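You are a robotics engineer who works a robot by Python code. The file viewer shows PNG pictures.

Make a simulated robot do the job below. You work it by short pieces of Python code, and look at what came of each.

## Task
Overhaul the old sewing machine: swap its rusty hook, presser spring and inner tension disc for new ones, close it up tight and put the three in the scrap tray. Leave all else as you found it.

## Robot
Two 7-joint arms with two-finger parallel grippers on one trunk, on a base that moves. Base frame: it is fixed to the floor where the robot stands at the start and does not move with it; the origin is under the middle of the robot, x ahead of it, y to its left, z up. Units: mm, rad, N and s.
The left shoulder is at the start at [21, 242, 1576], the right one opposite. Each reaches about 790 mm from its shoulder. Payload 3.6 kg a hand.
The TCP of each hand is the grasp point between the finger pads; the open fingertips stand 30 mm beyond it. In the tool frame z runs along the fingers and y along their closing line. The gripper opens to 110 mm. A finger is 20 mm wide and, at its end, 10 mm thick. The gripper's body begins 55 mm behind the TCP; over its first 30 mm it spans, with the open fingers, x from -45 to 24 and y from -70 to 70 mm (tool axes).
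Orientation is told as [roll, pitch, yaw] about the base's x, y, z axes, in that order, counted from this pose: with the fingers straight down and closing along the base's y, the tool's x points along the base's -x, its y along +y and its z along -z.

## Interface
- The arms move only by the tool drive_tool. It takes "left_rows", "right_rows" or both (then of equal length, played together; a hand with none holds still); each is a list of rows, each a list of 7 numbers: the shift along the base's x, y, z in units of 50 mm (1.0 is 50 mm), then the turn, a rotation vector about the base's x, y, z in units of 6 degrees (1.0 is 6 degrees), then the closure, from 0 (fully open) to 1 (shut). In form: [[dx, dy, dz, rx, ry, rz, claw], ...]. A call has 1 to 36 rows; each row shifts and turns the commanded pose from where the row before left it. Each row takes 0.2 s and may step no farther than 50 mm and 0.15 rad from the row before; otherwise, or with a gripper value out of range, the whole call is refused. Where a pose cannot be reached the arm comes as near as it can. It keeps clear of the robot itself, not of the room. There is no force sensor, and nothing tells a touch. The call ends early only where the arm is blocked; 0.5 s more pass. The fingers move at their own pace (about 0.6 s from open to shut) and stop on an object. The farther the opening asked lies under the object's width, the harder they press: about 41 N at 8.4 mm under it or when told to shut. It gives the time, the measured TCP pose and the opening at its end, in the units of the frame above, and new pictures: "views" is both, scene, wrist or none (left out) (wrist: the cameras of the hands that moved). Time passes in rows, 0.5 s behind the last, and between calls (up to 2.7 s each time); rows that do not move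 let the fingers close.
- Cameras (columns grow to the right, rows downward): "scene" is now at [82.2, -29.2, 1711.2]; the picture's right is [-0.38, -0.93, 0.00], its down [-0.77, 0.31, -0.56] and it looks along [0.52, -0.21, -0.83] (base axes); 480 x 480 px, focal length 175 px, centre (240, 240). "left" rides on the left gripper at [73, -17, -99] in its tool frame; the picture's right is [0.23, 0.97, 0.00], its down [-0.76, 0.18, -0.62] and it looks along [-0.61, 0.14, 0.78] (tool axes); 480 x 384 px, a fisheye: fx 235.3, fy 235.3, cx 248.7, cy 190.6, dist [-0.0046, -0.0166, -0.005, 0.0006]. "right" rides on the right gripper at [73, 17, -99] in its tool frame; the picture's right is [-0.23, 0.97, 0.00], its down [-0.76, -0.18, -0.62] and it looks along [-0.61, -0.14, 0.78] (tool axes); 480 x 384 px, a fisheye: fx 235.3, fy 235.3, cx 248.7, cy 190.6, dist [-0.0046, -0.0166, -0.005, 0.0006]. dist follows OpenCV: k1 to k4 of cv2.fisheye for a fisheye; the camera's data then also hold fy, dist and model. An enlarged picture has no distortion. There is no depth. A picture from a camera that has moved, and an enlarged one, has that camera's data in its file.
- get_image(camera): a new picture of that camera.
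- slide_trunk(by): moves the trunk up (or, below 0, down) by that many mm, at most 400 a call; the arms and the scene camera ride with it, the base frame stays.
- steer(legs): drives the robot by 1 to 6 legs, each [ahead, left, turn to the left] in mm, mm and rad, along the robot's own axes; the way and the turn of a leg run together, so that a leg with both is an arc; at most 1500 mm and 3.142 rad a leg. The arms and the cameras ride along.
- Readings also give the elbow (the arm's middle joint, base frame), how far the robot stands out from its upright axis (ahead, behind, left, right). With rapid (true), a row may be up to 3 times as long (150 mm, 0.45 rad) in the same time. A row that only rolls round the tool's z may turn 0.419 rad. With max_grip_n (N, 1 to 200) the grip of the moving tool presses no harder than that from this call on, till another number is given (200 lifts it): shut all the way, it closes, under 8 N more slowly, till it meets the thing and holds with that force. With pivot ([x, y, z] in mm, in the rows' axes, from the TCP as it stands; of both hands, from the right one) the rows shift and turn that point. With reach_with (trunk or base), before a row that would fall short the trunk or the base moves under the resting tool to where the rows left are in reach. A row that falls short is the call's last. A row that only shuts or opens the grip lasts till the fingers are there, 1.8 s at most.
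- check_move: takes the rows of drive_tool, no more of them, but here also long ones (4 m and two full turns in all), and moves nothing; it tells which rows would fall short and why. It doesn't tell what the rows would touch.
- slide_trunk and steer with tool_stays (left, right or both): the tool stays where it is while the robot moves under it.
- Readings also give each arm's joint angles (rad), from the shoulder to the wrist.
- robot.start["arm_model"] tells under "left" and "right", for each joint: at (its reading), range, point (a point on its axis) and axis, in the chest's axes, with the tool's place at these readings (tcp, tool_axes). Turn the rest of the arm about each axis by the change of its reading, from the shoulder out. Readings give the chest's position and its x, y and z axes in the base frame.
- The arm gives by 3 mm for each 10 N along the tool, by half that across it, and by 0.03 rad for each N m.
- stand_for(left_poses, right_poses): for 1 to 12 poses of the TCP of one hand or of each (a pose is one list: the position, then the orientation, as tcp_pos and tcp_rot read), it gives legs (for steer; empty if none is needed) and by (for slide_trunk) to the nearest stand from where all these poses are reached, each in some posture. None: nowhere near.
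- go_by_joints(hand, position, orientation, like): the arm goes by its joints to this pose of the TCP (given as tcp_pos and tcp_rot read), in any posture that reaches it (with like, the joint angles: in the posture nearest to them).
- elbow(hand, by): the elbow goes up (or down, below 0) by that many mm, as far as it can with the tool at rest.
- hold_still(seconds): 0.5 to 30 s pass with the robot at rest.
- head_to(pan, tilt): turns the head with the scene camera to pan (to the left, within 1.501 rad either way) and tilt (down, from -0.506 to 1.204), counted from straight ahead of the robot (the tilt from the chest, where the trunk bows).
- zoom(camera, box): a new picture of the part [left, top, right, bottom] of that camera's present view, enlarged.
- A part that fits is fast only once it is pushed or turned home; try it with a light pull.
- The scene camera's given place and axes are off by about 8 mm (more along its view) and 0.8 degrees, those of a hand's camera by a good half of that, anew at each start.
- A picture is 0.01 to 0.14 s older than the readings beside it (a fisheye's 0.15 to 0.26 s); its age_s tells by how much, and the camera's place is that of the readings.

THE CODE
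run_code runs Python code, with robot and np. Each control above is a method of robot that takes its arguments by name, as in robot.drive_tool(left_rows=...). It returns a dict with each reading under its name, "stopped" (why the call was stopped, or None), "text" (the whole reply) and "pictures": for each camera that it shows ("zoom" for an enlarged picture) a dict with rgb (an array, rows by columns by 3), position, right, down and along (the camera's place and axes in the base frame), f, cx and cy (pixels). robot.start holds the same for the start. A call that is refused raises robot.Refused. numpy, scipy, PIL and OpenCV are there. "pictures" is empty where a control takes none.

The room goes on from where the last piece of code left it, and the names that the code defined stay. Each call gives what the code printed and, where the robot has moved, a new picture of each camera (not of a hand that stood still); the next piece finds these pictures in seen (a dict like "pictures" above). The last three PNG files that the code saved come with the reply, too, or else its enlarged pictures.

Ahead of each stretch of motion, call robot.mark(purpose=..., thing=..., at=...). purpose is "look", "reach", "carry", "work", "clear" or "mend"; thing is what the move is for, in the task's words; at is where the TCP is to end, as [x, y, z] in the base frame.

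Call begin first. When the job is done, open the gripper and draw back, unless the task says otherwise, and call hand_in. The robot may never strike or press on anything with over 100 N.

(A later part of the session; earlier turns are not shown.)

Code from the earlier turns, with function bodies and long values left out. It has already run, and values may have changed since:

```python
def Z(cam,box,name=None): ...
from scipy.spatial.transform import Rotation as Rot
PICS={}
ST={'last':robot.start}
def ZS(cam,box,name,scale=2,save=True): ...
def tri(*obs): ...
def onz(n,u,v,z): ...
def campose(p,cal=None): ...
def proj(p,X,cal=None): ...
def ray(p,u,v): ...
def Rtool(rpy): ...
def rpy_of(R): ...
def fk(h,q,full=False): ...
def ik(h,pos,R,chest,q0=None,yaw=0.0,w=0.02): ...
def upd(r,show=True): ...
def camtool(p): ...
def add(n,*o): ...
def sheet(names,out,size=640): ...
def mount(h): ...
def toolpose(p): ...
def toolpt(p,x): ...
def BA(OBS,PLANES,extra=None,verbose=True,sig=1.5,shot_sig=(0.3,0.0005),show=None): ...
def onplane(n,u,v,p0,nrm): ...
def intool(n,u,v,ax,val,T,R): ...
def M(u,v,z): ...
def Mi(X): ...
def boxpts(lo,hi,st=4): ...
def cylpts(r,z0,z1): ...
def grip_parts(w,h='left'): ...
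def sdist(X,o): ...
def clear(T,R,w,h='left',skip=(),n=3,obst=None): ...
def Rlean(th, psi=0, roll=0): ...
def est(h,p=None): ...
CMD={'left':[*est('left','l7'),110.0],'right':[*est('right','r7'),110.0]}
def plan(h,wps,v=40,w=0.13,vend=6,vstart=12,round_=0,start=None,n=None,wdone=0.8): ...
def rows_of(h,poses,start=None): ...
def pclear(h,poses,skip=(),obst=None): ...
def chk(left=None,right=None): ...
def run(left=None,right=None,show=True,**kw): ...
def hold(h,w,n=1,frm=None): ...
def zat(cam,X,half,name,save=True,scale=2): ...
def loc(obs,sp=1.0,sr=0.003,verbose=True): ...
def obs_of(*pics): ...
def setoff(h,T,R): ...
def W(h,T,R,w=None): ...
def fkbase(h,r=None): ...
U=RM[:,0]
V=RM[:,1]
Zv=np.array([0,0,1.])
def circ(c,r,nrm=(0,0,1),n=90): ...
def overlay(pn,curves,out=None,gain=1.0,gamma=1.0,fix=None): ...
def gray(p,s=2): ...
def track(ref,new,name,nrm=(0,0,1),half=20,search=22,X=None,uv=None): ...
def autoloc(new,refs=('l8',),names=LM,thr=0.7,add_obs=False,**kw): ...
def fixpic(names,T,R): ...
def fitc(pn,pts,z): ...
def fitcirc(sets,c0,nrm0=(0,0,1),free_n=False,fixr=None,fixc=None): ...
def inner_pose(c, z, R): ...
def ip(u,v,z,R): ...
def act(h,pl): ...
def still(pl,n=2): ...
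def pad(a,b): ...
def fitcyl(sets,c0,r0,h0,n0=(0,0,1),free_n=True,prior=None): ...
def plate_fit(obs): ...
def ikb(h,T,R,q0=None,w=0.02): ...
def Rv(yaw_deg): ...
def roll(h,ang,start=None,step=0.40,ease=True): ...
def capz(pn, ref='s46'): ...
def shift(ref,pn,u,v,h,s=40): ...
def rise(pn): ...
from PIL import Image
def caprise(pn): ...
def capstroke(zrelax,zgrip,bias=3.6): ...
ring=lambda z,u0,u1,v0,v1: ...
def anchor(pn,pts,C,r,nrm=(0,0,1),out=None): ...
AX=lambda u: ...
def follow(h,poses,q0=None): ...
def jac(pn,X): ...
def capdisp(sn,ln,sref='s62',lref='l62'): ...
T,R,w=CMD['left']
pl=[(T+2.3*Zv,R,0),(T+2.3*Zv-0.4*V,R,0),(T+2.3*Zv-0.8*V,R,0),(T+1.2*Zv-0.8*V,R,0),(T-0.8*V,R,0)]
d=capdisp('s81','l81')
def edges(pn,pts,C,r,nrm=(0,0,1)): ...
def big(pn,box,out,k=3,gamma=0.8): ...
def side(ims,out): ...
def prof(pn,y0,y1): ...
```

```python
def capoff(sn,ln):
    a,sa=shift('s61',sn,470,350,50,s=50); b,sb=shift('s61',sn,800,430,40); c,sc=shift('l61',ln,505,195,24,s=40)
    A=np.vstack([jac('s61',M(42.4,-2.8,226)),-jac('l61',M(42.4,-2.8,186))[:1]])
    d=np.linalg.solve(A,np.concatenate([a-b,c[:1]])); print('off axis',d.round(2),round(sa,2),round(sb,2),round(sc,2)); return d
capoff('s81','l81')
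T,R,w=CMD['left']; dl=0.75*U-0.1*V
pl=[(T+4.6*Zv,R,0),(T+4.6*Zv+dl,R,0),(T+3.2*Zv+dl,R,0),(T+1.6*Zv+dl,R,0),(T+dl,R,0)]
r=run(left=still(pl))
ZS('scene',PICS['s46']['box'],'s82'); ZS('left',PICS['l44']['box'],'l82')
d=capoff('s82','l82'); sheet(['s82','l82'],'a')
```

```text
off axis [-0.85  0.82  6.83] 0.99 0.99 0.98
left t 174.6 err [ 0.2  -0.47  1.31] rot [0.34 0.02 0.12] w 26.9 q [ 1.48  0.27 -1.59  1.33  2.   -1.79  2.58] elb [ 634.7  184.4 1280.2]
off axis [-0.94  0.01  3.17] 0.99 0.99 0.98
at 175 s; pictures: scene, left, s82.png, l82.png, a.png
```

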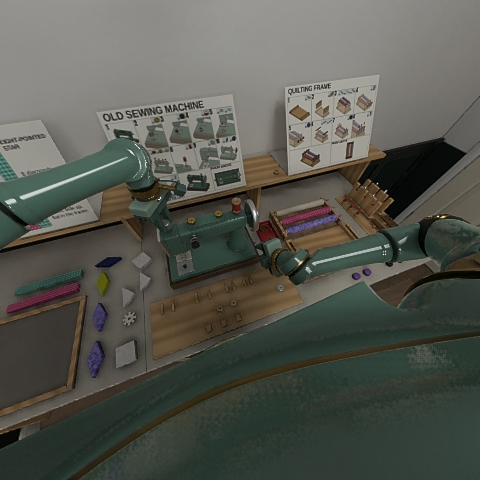

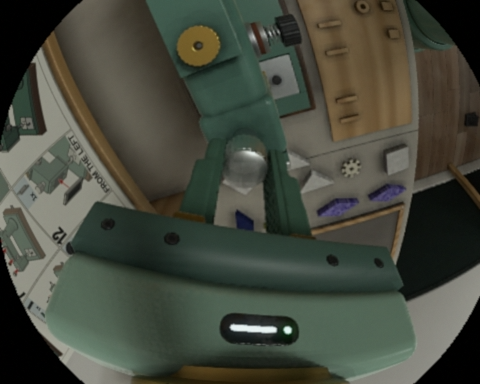

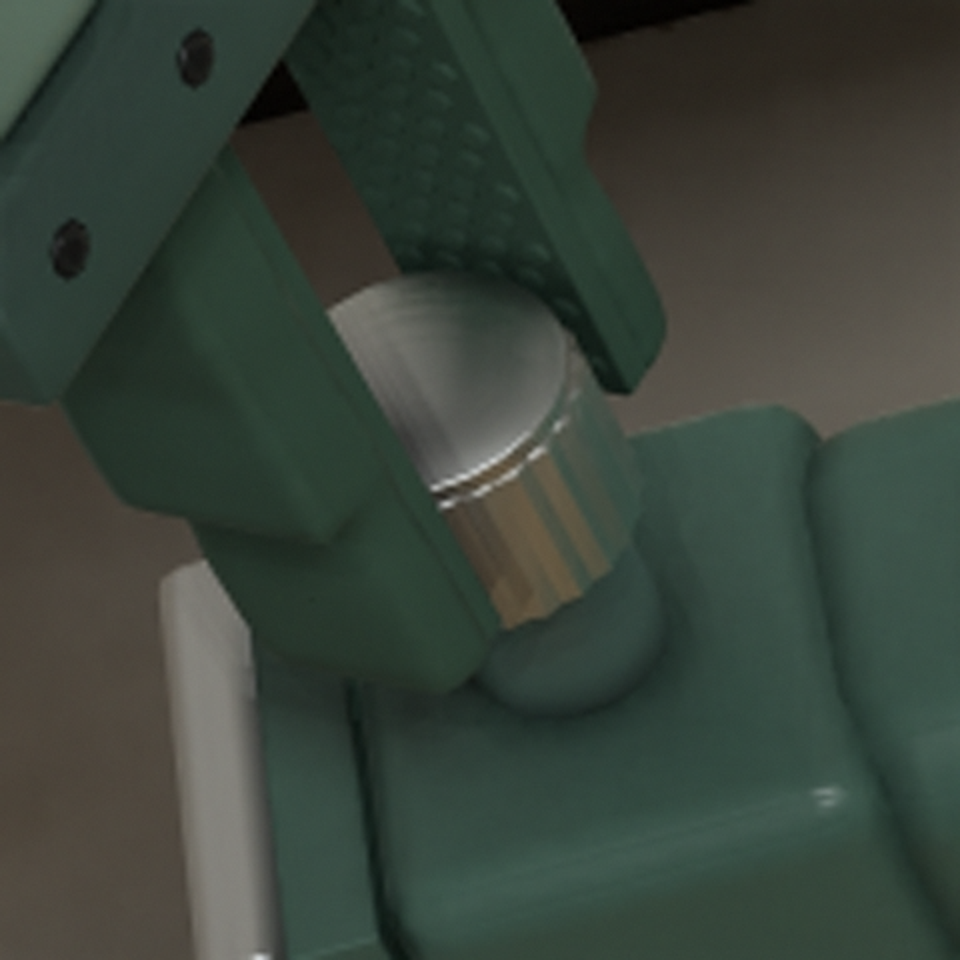

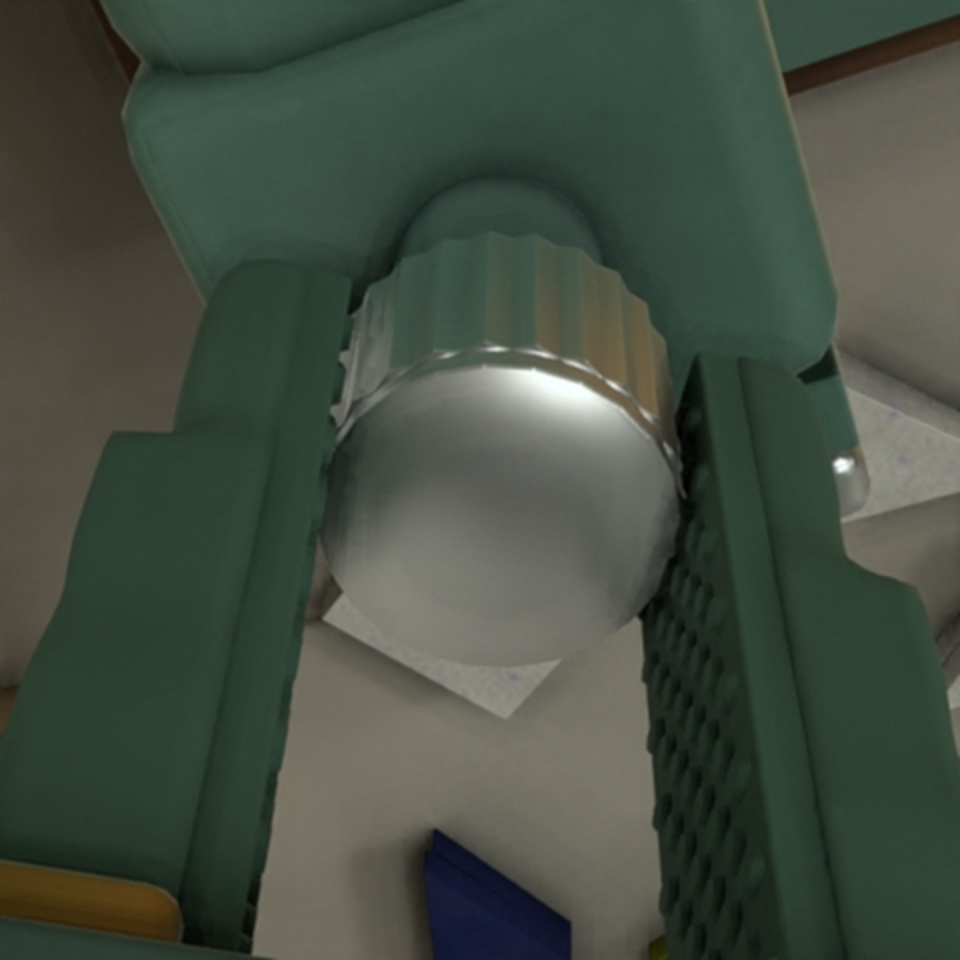

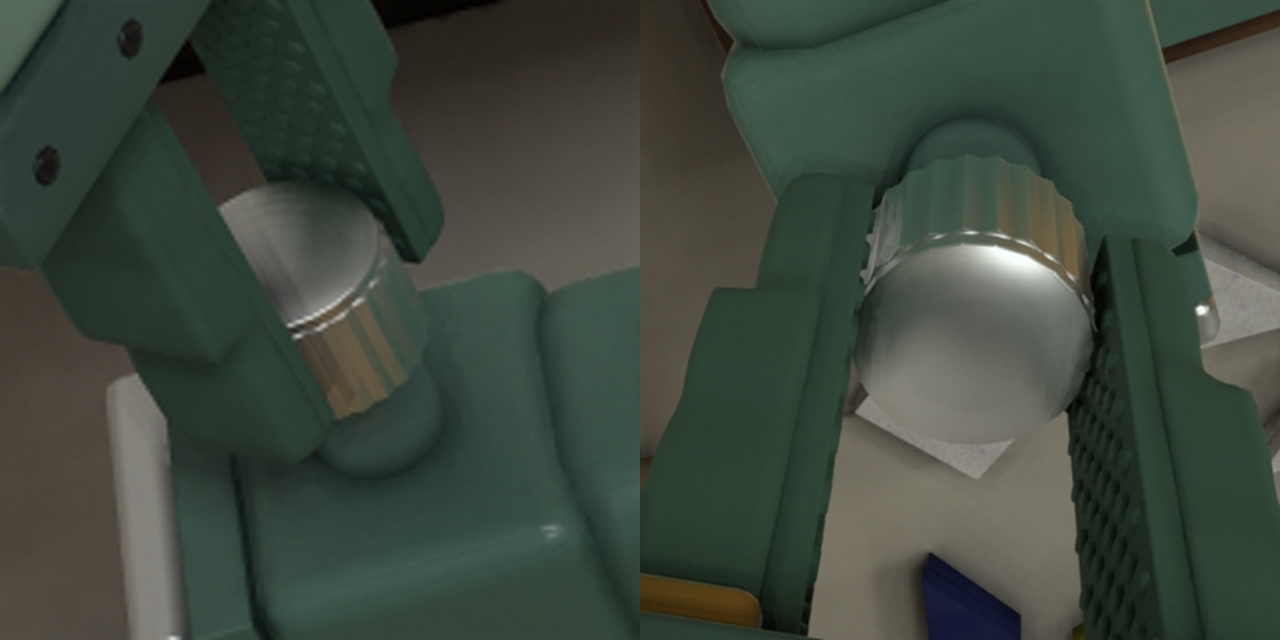

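```python
T,R,w=CMD['left']
robot.mark(purpose='work',thing='presser cap',at=(T-3*Zv).tolist())
pl=plan('left',[(T+0.3*U-6.0*Zv,R,0)],v=2.5,vend=2,vstart=3)
r=run(left=still(pl,1))
ZS('scene',PICS['s46']['box'],'s83'); ZS('left',PICS['l44']['box'],'l83'); d=capoff('s83','l83')
if d[2]<2.0:
    r=run(left=still(roll('left',5.3,step=0.415),1))
    ZS('scene',PICS['s46']['box'],'s84'); ZS('left',PICS['l44']['box'],'l84')
    sheet(['s45','s84'],'a'); sheet(['l45','l84'],'b')
```

```text
left t 175.5 err [0.8  0.64 5.  ] rot [ 0.18 -0.01  0.12] w 26.9 q [ 1.47  0.27 -1.59  1.32  1.99 -1.78  2.57] elb [ 634.5  181.2 1274.7]
off axis [-0.21 -0.5   0.58] 0.99 0.99 0.98
left t 178.9 err [ 1.6  -1.46  4.69] rot [-0.15  0.32 -0.01] w 26.9 q [ 1.13  0.17 -1.02  1.31  1.81 -2.31 -2.58] elb [ 607.5  158.3 1189.9]
at 179 s; pictures: scene, left, l84.png, a.png, b.png
```

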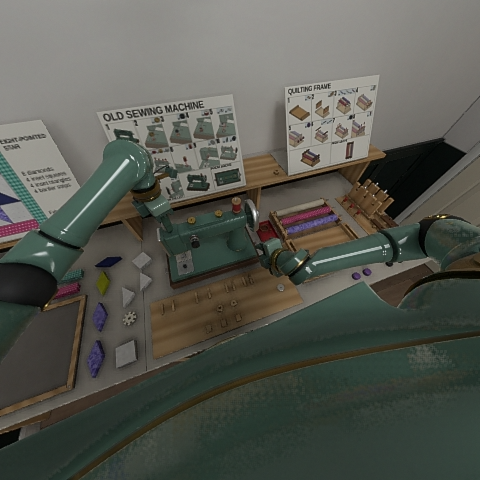

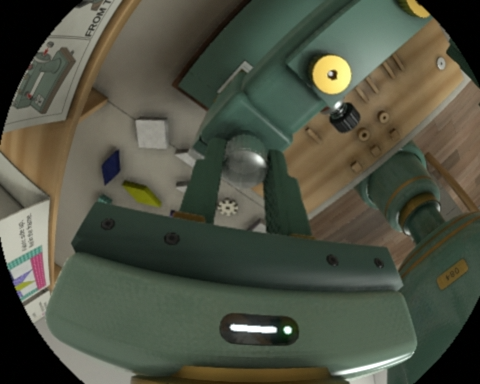

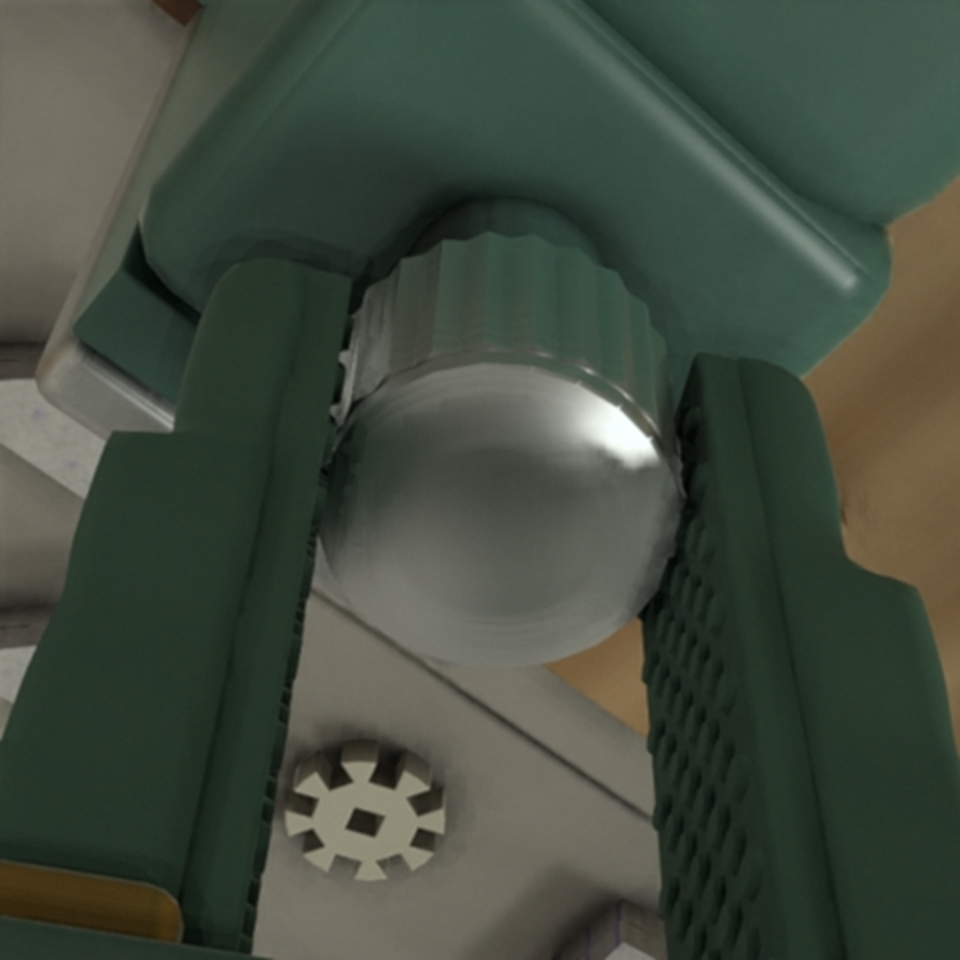

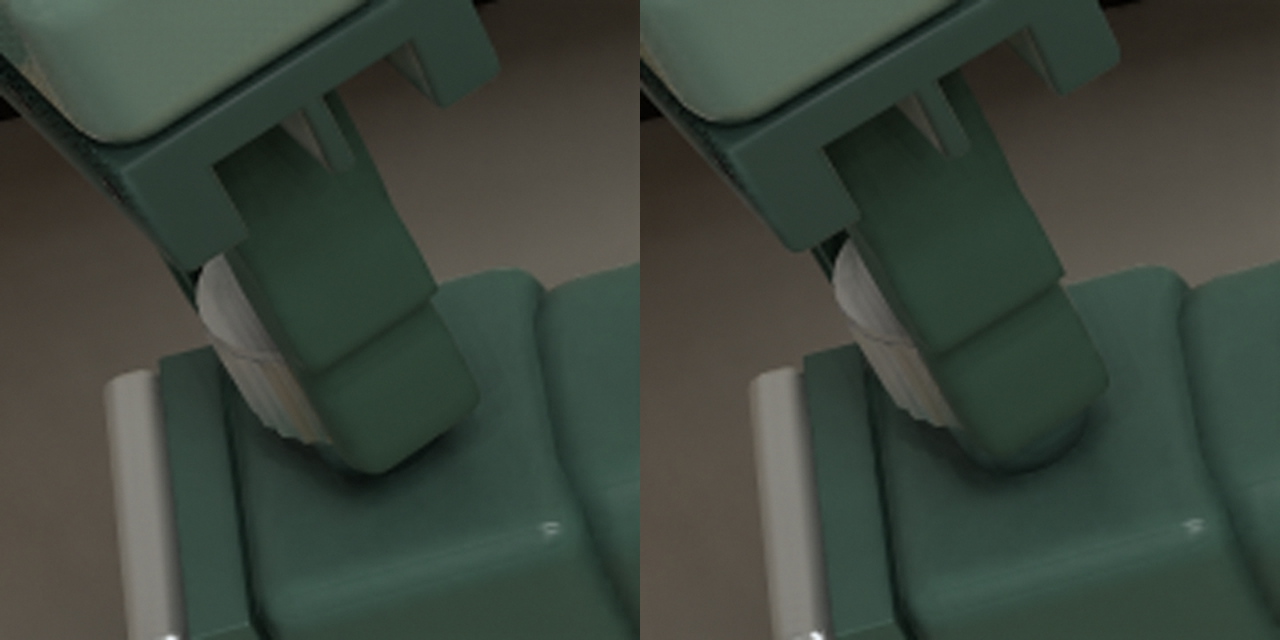

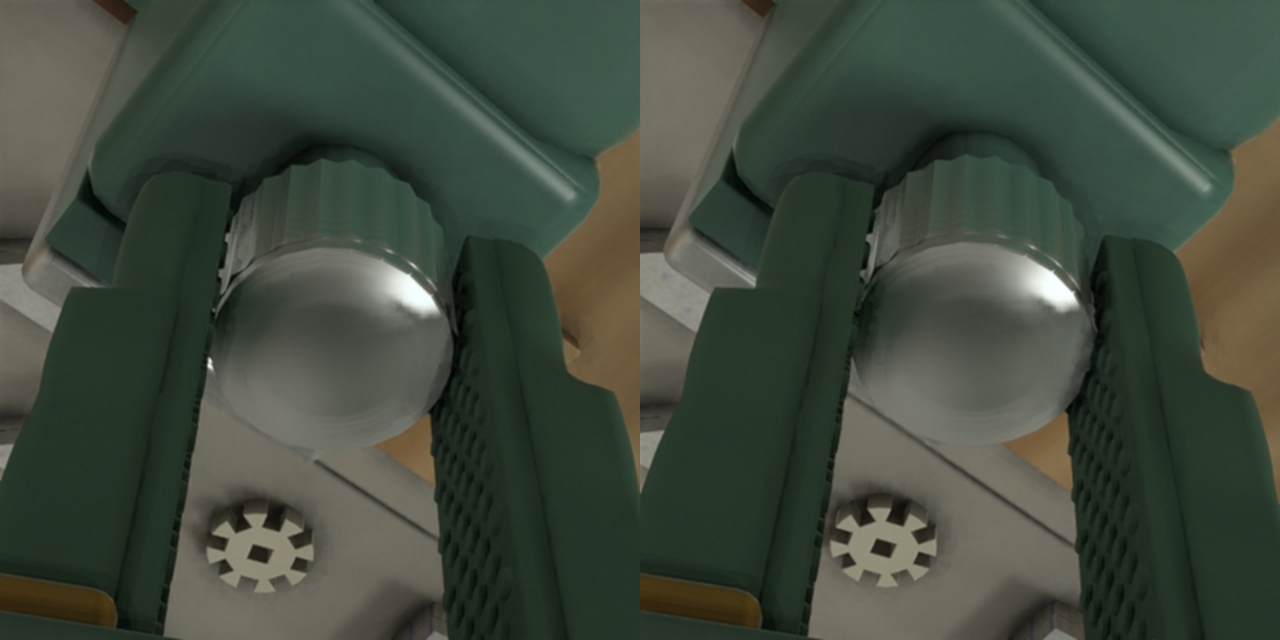

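```python
def capgap(sn):
    a,sa=shift('s45',sn,345,520,46,s=40); b,sb=shift('s45',sn,800,430,40); g=jac('s45',M(42.4,-2.8,218))[:,2]
    return round(float((a-b)@g/(g@g)),2),(a-b).round(1),round(sa,2)
print(capgap('s84'))
for n in ('l84',):
    c,sc=shift('l45',n,505,232,18,s=30); c2,sc2=shift('l45',n,500,375,40,s=30); c5,sc5=shift('l45',n,850,270,50,s=40); print(c,sc,c2,sc2,c5,sc5)
side([big('s45',(250,350,650,750),'',2),big('s84',(250,350,650,750),'',2)],'b')
```

```text
(-0.3, array([2.2, 1.3]), 0.93)
[ 3.9  -5.54] 0.8920730352401733 [ 4.35 -7.9 ] 0.9940091371536255 [ -6.06 -12.44] 0.9839611649513245
at 179 s; pictures: b.png
```

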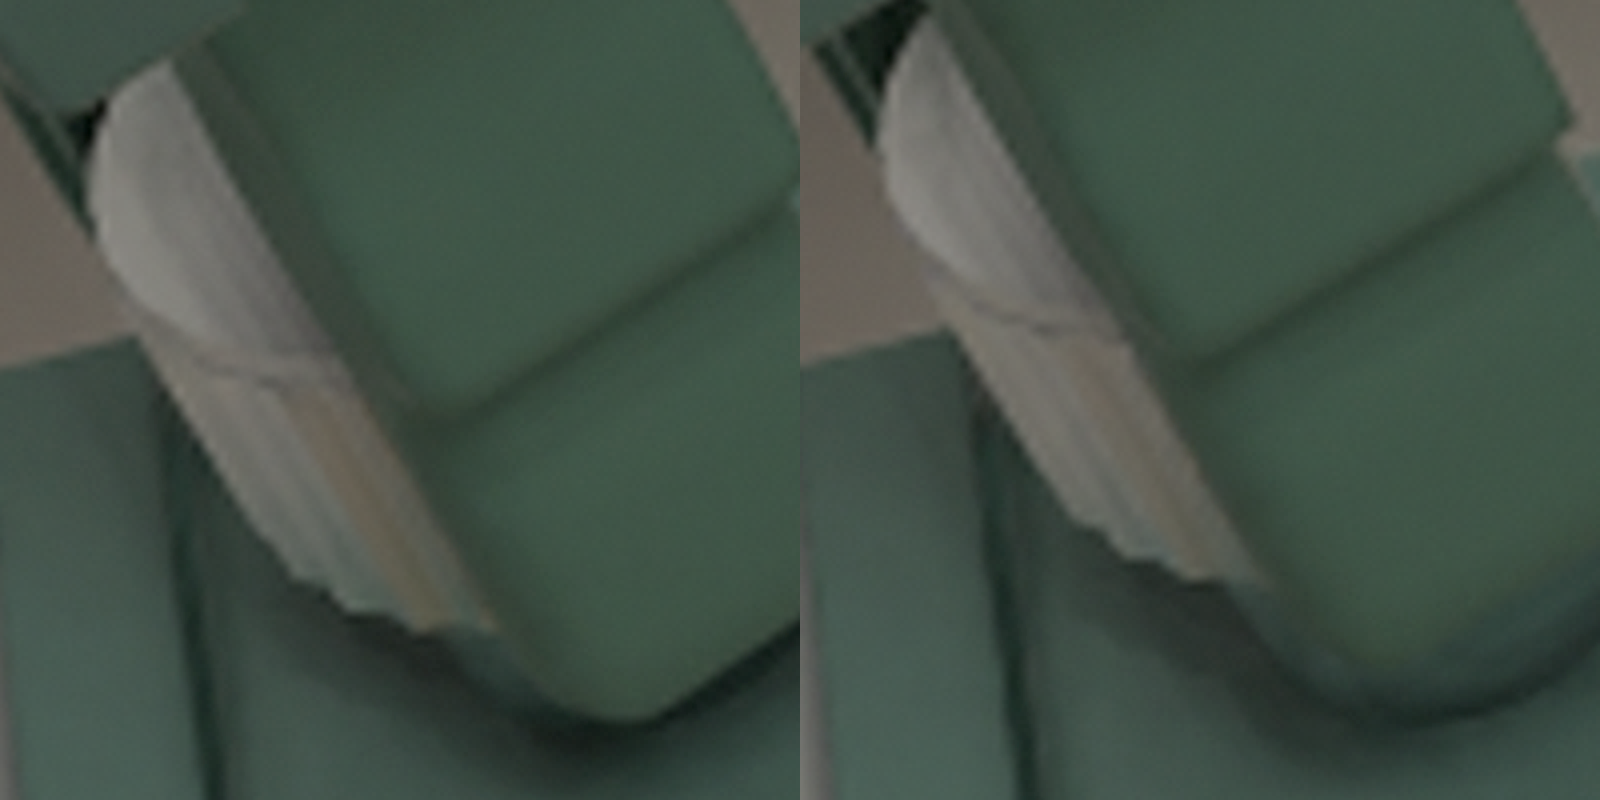

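```python
def capgap(sn):
    b,sb=shift('s45',sn,800,430,40); g=jac('s45',M(42.4,-2.8,218))[:,2]; out=[]
    for (u,v,h) in ((372,522,26),(430,650,28)):
        a,sa=shift('s45',sn,u,v,h,s=22); out.append((round(float((a-b)@g/(g@g)),2),(a-b).round(1).tolist(),round(sa,2)))
    return out
print(capgap('s84'))
def capcw(zrelax,zgrip,ang=5.3,bias=1.5):
    T,R,w=CMD['left']; uv=Mi(T)
    at=lambda z:M(uv[0],uv[1],z)
    pl=[(at(zrelax),R,0),(at(zrelax),R,37)]
    if abs(zgrip-zrelax)>0.3: pl+=[(at(zgrip),R,37)]
    pl+=roll('left',-5.3,start=pl[-1],step=0.415)
    T1,R1,_=pl[-1]; pl+=[(T1,R1,0)]
    run(left=pl,show=False)
    ZS('scene',PICS['s46']['box'],'sg',save=False); ZS('left',PICS['l44']['box'],'lg',save=False)
    pl=[(at(zgrip-bias),R1,0)]; pl+=roll('left',ang,start=pl[-1],step=0.415)
    run(left=still(pl,1),show=False)
    L=ST['last']; print('t',L['clock'],'end z',Mi(np.array(L['left_tcp_pos'])).round(1),'cmd',round(zgrip-bias,1),'w',L['left_width'],'q7',L['left_joint angles'][6])
print(Mi(CMD['left'][0]))
z0=Mi(CMD['left'][0])[2]+3.4
capcw(z0,z0)
ZS('scene',PICS['s46']['box'],'s85'); ZS('left',PICS['l44']['box'],'l85')
capoff('sg','lg'); print(capgap('s85'))
side([big('s45',(250,350,650,750),'',2),big('s85',(250,350,650,750),'',2)],'b')
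```

```text
[(4.19, [-21.1, -24.2], 0.89), (3.79, [-17.6, -22.7], 0.98)]
[ 41.55  -1.8  233.63]
t 186.9 end z [ 42.3  -2.3 238.6] cmd 235.5 w 27.7 q7 -2.583
off axis [ 0.2   0.1  -0.49] 1.0 0.99 0.98
[(5.35, [-17.6, -36.2], 0.8), (3.67, [-19.5, -20.7], 0.96)]
at 187 s; pictures: scene, s85.png, l85.png, b.png
```

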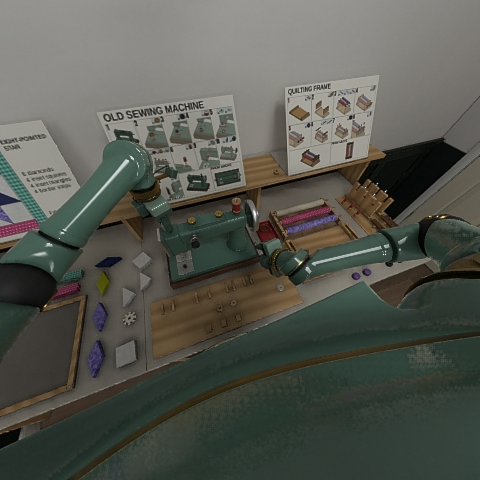

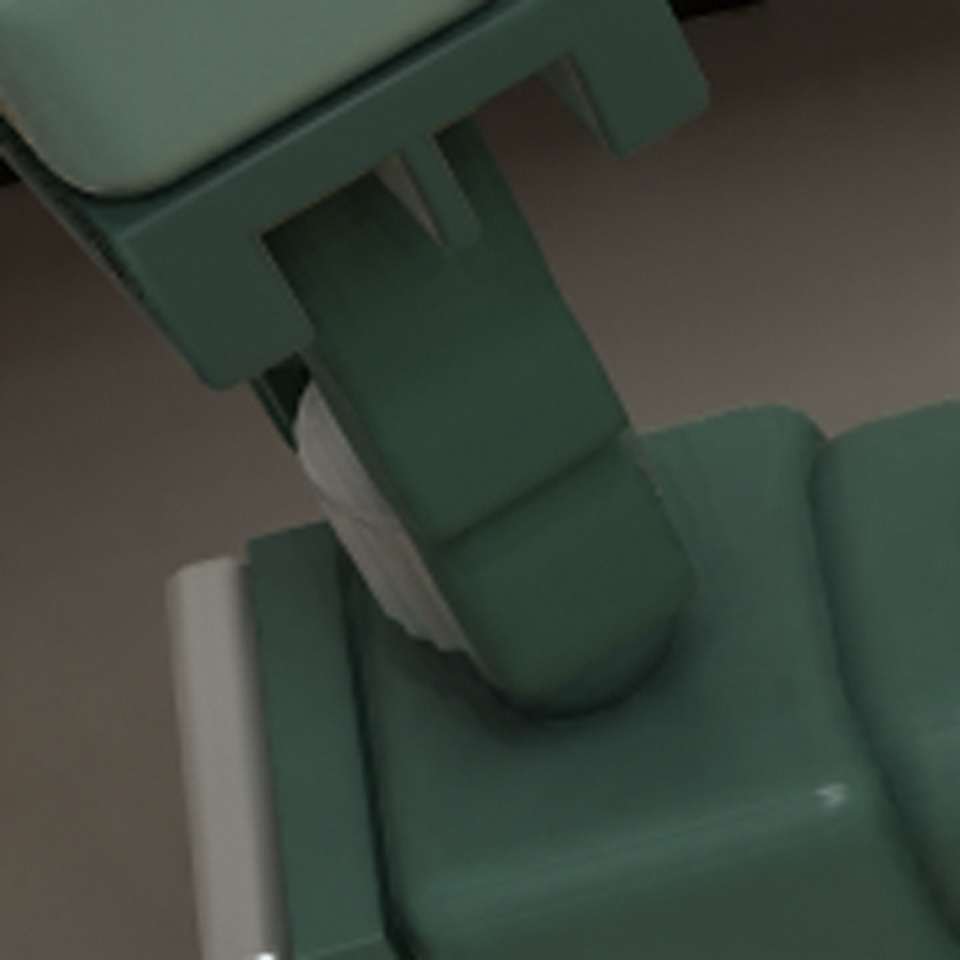

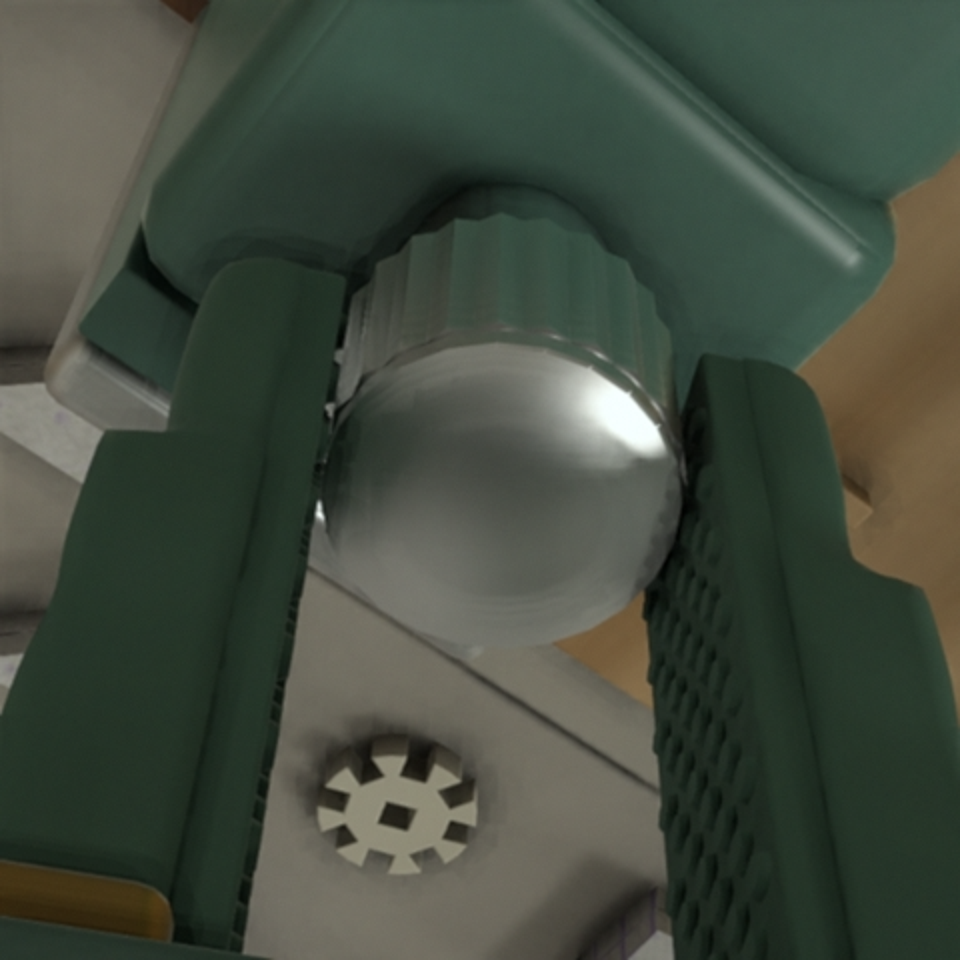

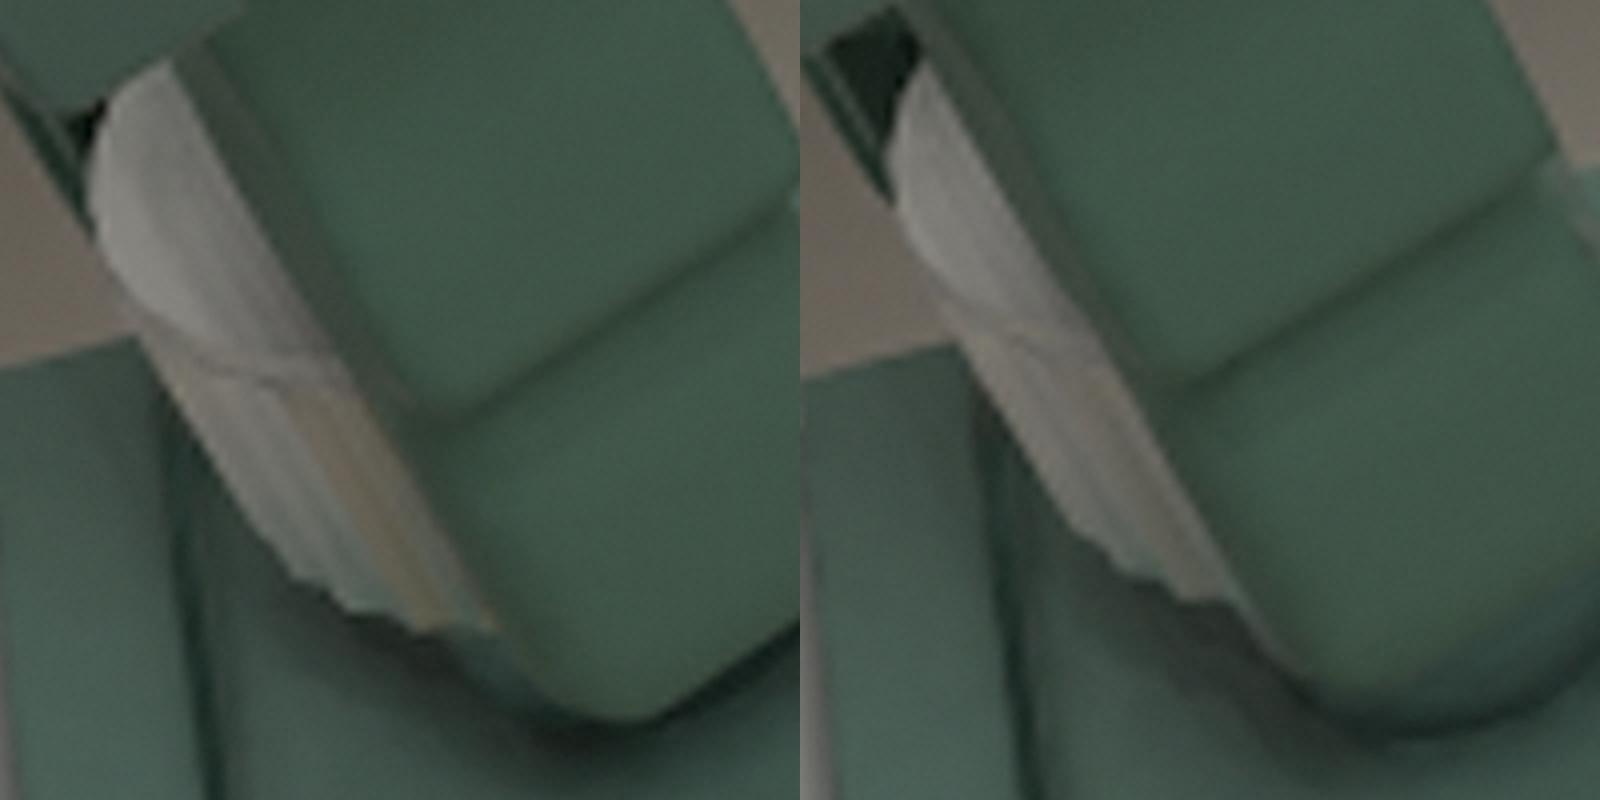

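```python
def capz(sn):
    a,sa=shift('s61',sn,470,350,50,s=50); b,sb=shift('s61',sn,800,430,40); g=jac('s61',M(42.4,-2.8,226))[:,2]
    return round(float((a-b)@g/(g@g)),2)
print([(n,capz(n)) for n in ['s46','s47','s48','s49','s61','s83','sg']])
PICS['sg2']=PICS['sg']
z0=Mi(CMD['left'][0])[2]+0.6
capcw(z0,z0-0.9)
PICS['sg3']=PICS['sg']; print('before stroke 3',capz('sg'))
ZS('scene',PICS['s46']['box'],'s86'); ZS('left',PICS['l44']['box'],'l86')
sheet(['lg','l86'],'a')
```

```text
[('s46', -2.85), ('s47', -2.93), ('s48', -2.04), ('s49', 0.06), ('s61', 0.0), ('s83', 0.19), ('sg', -0.26)]
t 195.2 end z [ 43.   -2.2 235.9] cmd 233.7 w 26.9 q7 -2.587
before stroke 3 -1.33
at 195 s; pictures: scene, s86.png, l86.png, a.png
```

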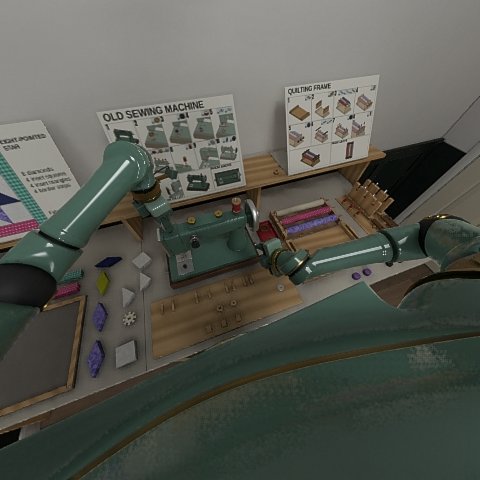

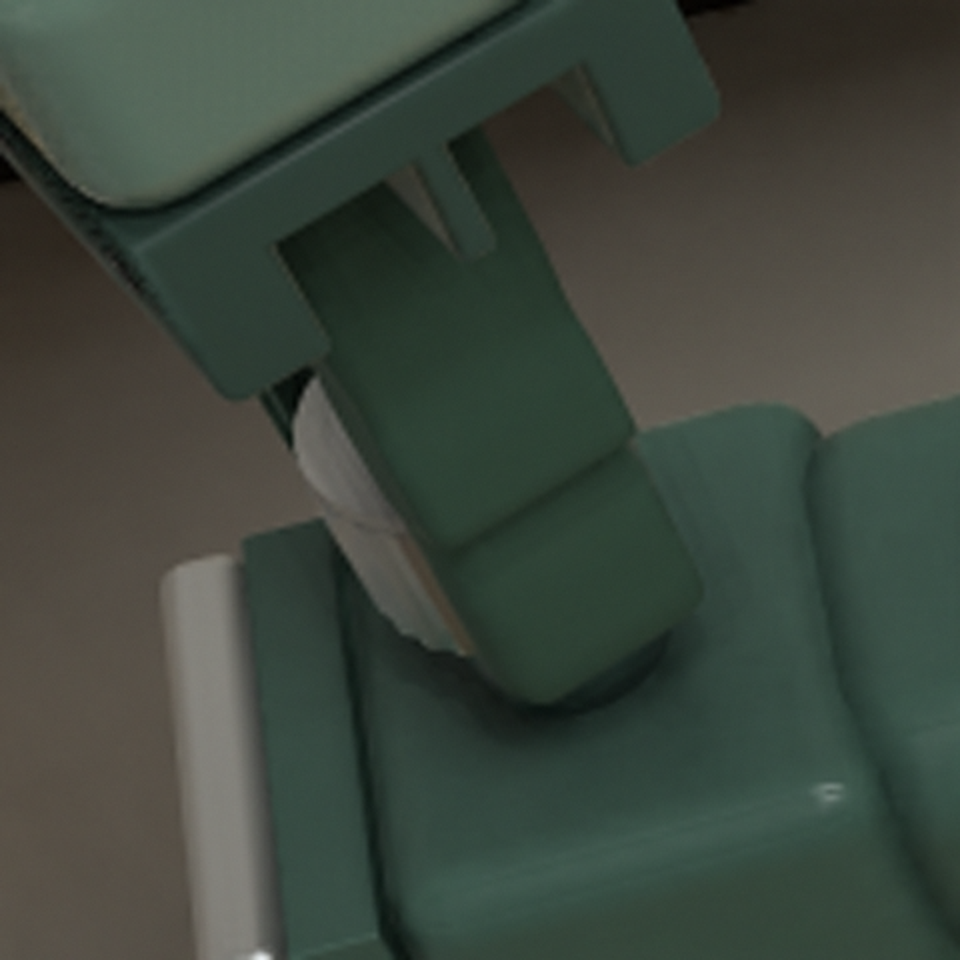

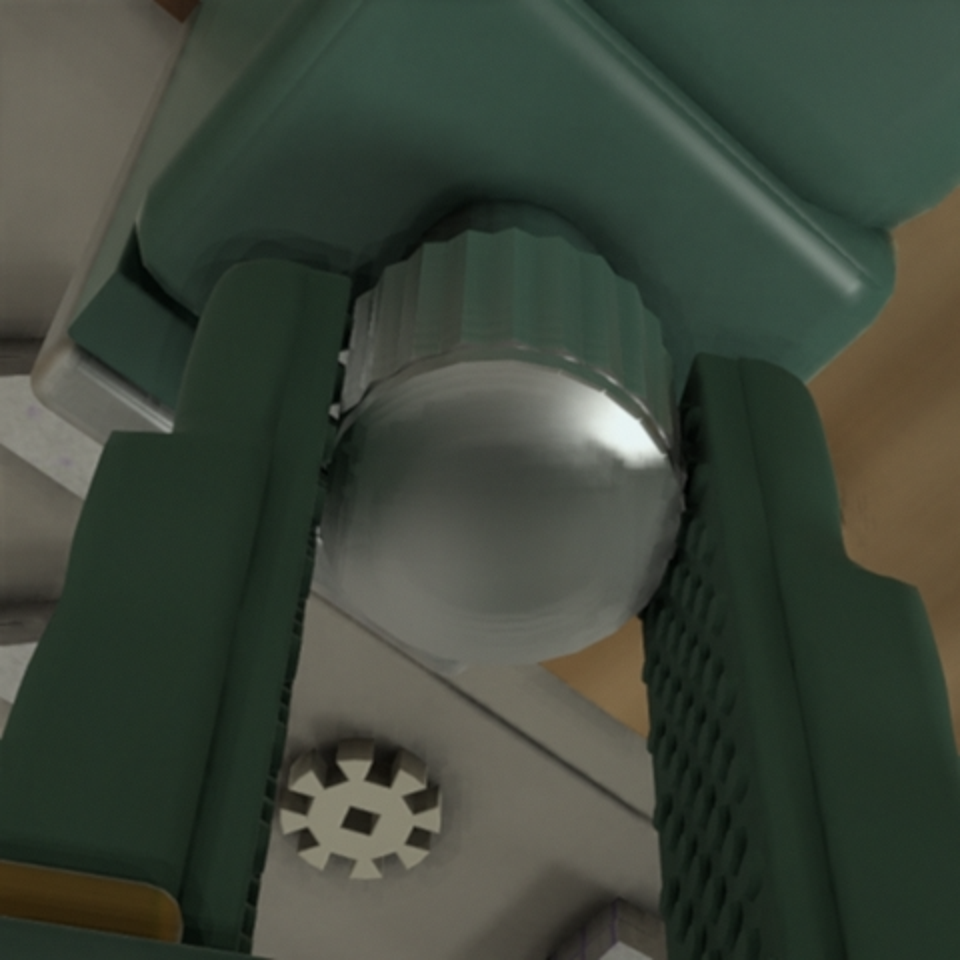

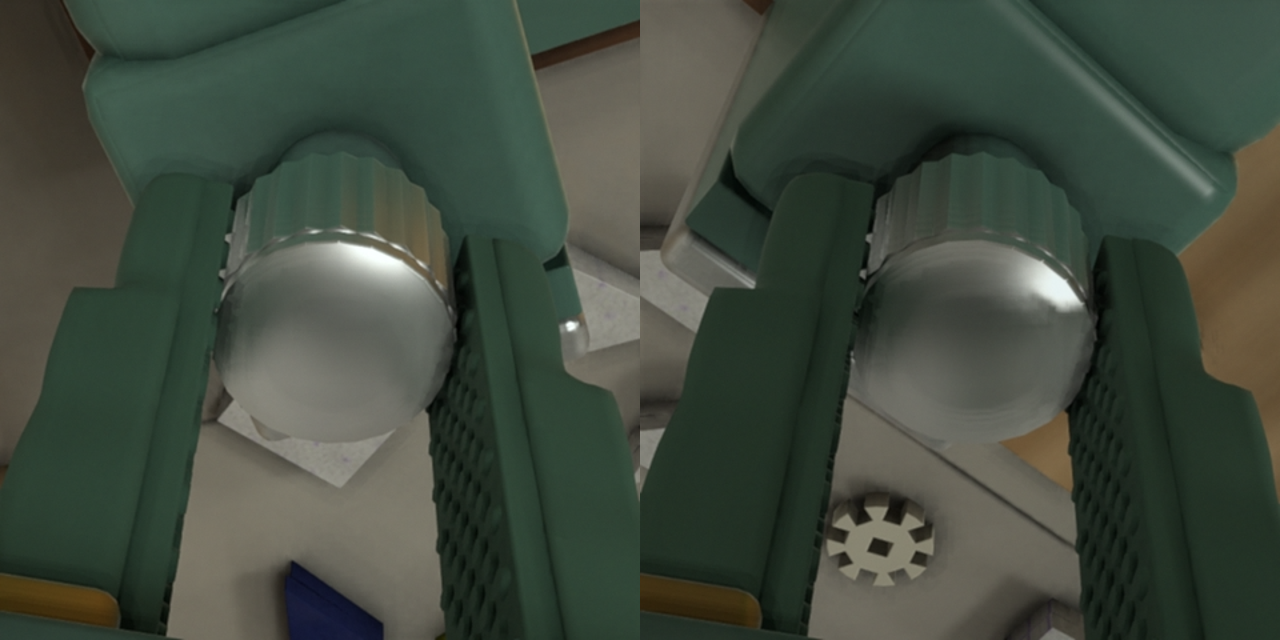

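```python
z0=Mi(CMD['left'][0])[2]+0.6
capcw(z0,z0-0.4)
PICS['sg4']=PICS['sg']; print('before stroke 4',capz('sg'))
ZS('scene',PICS['s46']['box'],'s87'); ZS('left',PICS['l44']['box'],'l87')
sheet(['lg','l87'],'a')
z0=Mi(CMD['left'][0])[2]+0.6
capcw(z0,z0-0.4,ang=2.2,bias=1.0)
PICS['sg5']=PICS['sg']; print('before stroke 5',capz('sg'))
ZS('scene',PICS['s46']['box'],'s88'); ZS('left',PICS['l44']['box'],'l88')
sheet(['lg','l88'],'b'); T,R=est('left'); print(np.degrees(Rot.from_matrix(R@CMD['left'][1].T).as_rotvec()))
```

```text
t 203.4 end z [ 42.7  -1.6 235.5] cmd 232.4 w 27.9 q7 -2.595
before stroke 4 -2.09
t 210.0 end z [ 43.5  -3.2 234.2] cmd 231.7 w 27.4 q7 0.422
before stroke 5 -2.72
[-0.55  0.07 -0.23]
at 210 s; pictures: scene, left, s88.png, l88.png, b.png
```

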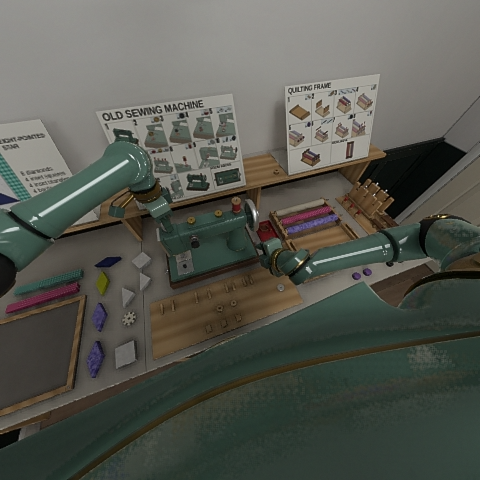

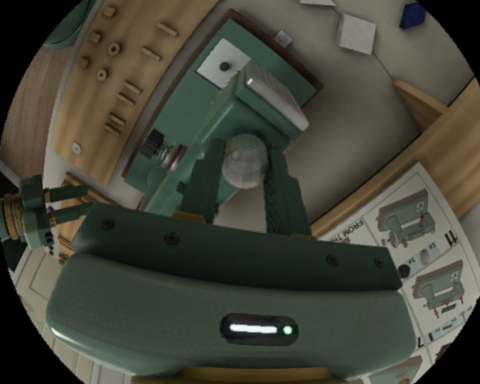

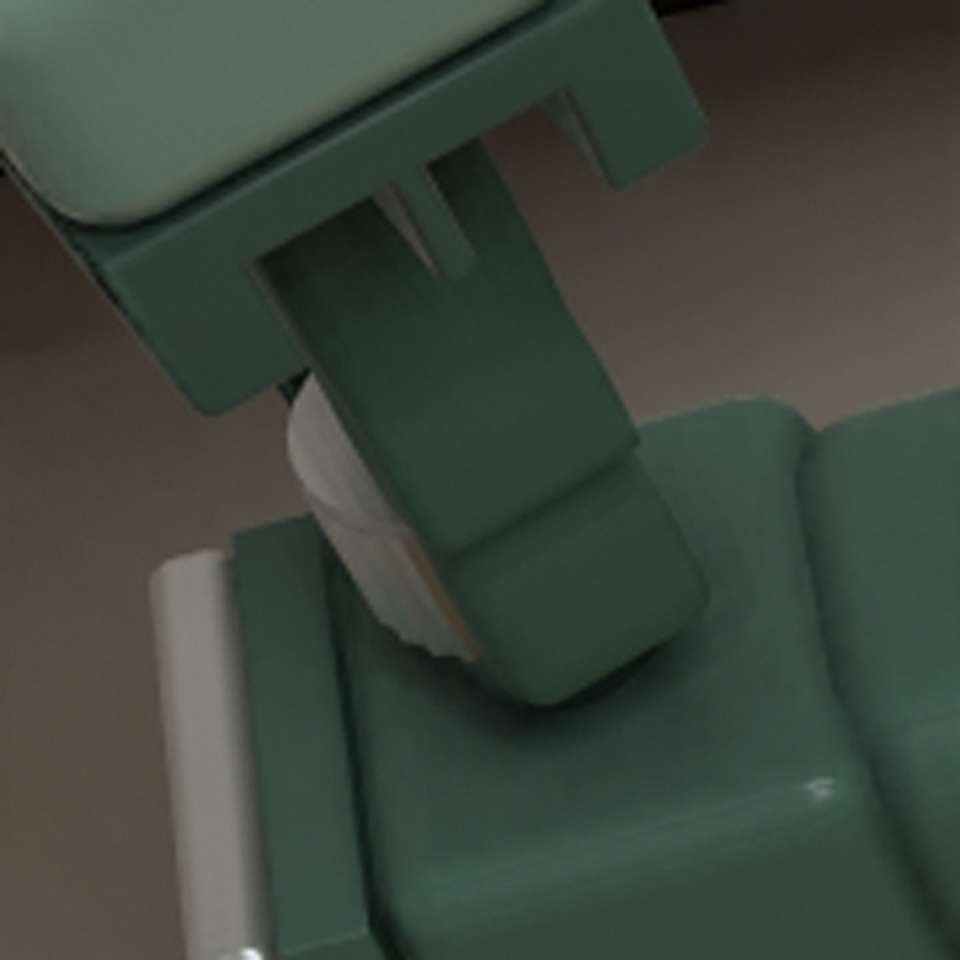

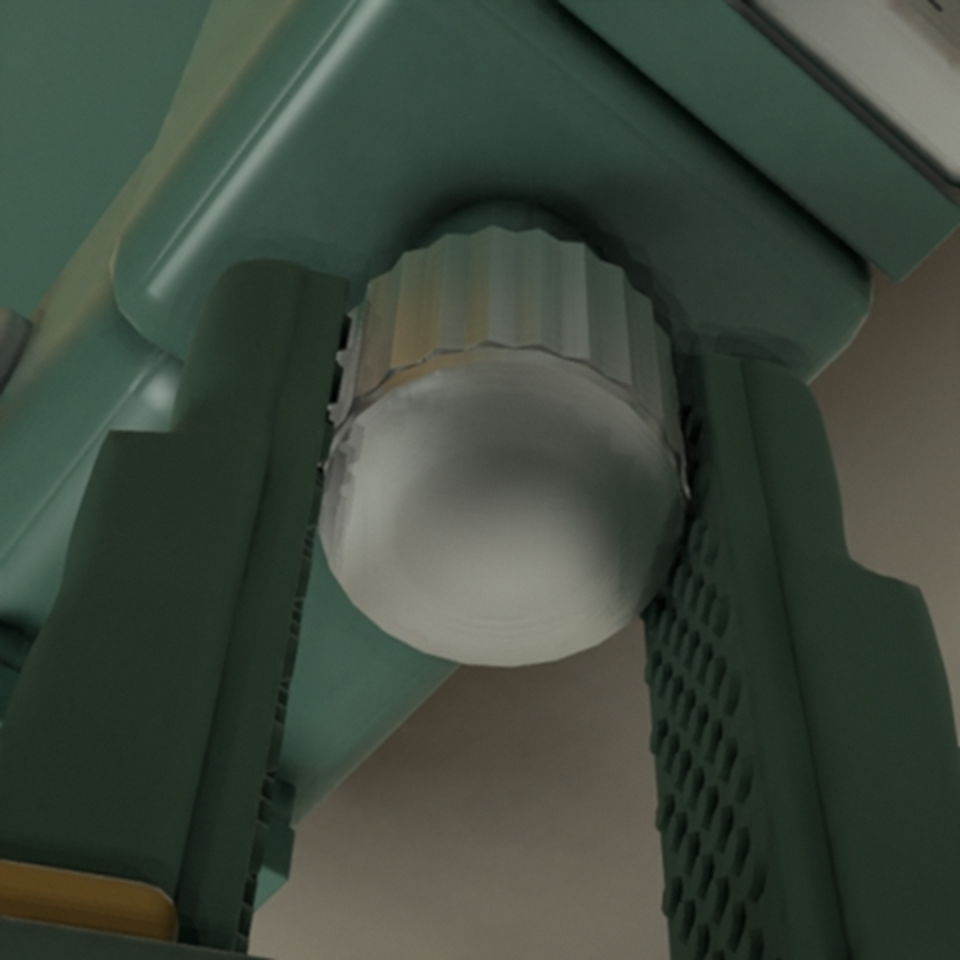

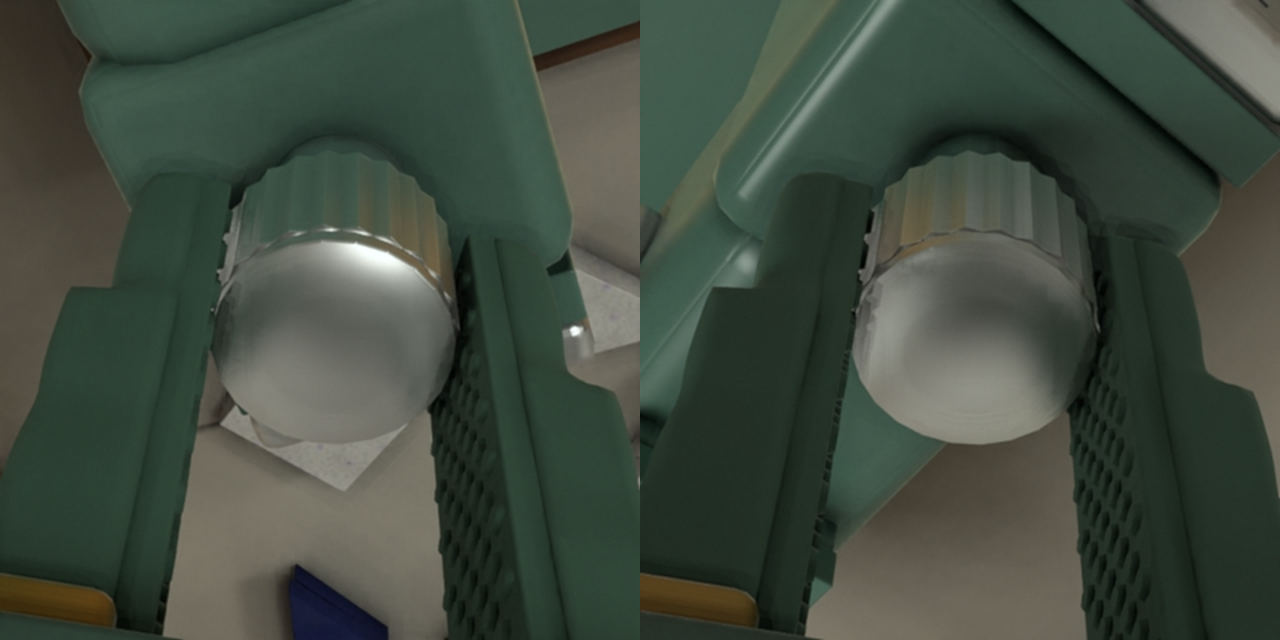

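```python
def rollerr(h,pn):
    T,R=est(h,PICS[pn]); return round(float(np.degrees(Rot.from_matrix(CMD[h][1].T@R).as_rotvec()[2])),2)
ims=[big('l88',(400,200,620,380),'',2)]
print(rollerr('left','l88'))
for k in range(4):
    r=run(left=still(roll('left',0.66),1),show=False)
    ZS('left',PICS['l44']['box'],f'l89_{k}',save=False); e=rollerr('left',f'l89_{k}')
    print(k,'roll err',e,'w',r['left_width'],r['stopped'],'q7',r['left_joint angles'][6]); ims.append(big(f'l89_{k}',(400,200,620,380),'',2))
    if e<-0.8 or r['stopped']: break
side(ims,'a')
```

```text
0.26
0 roll err 0.25 w 27.4 None q7 -0.22
1 roll err 0.04 w 27.3 None q7 -0.857
2 roll err 0.13 w 27.3 None q7 -1.508
3 roll err -0.13 w 27.7 None q7 -2.15
at 215 s; pictures: scene, left
```

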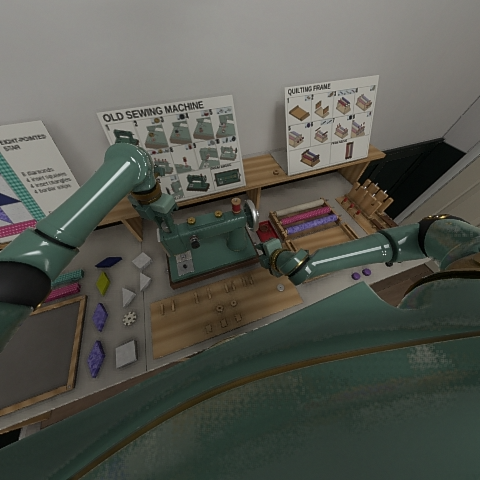

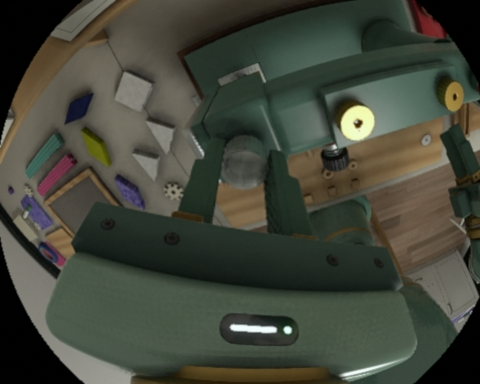

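```python
ims=[big(n,(380,190,640,400),'',2,gamma=0.6) for n in ['lg','l88','l89_0','l89_1','l89_2','l89_3']]
Wd=Image.new('RGB',(520*3,420*2))
for i,im in enumerate(ims): Wd.paste(im,(520*(i%3),420*(i//3)))
Wd.save('a.png')
ZS('scene',PICS['s46']['box'],'s89')
```

```text
at 215 s; pictures: a.png, s89.png
```

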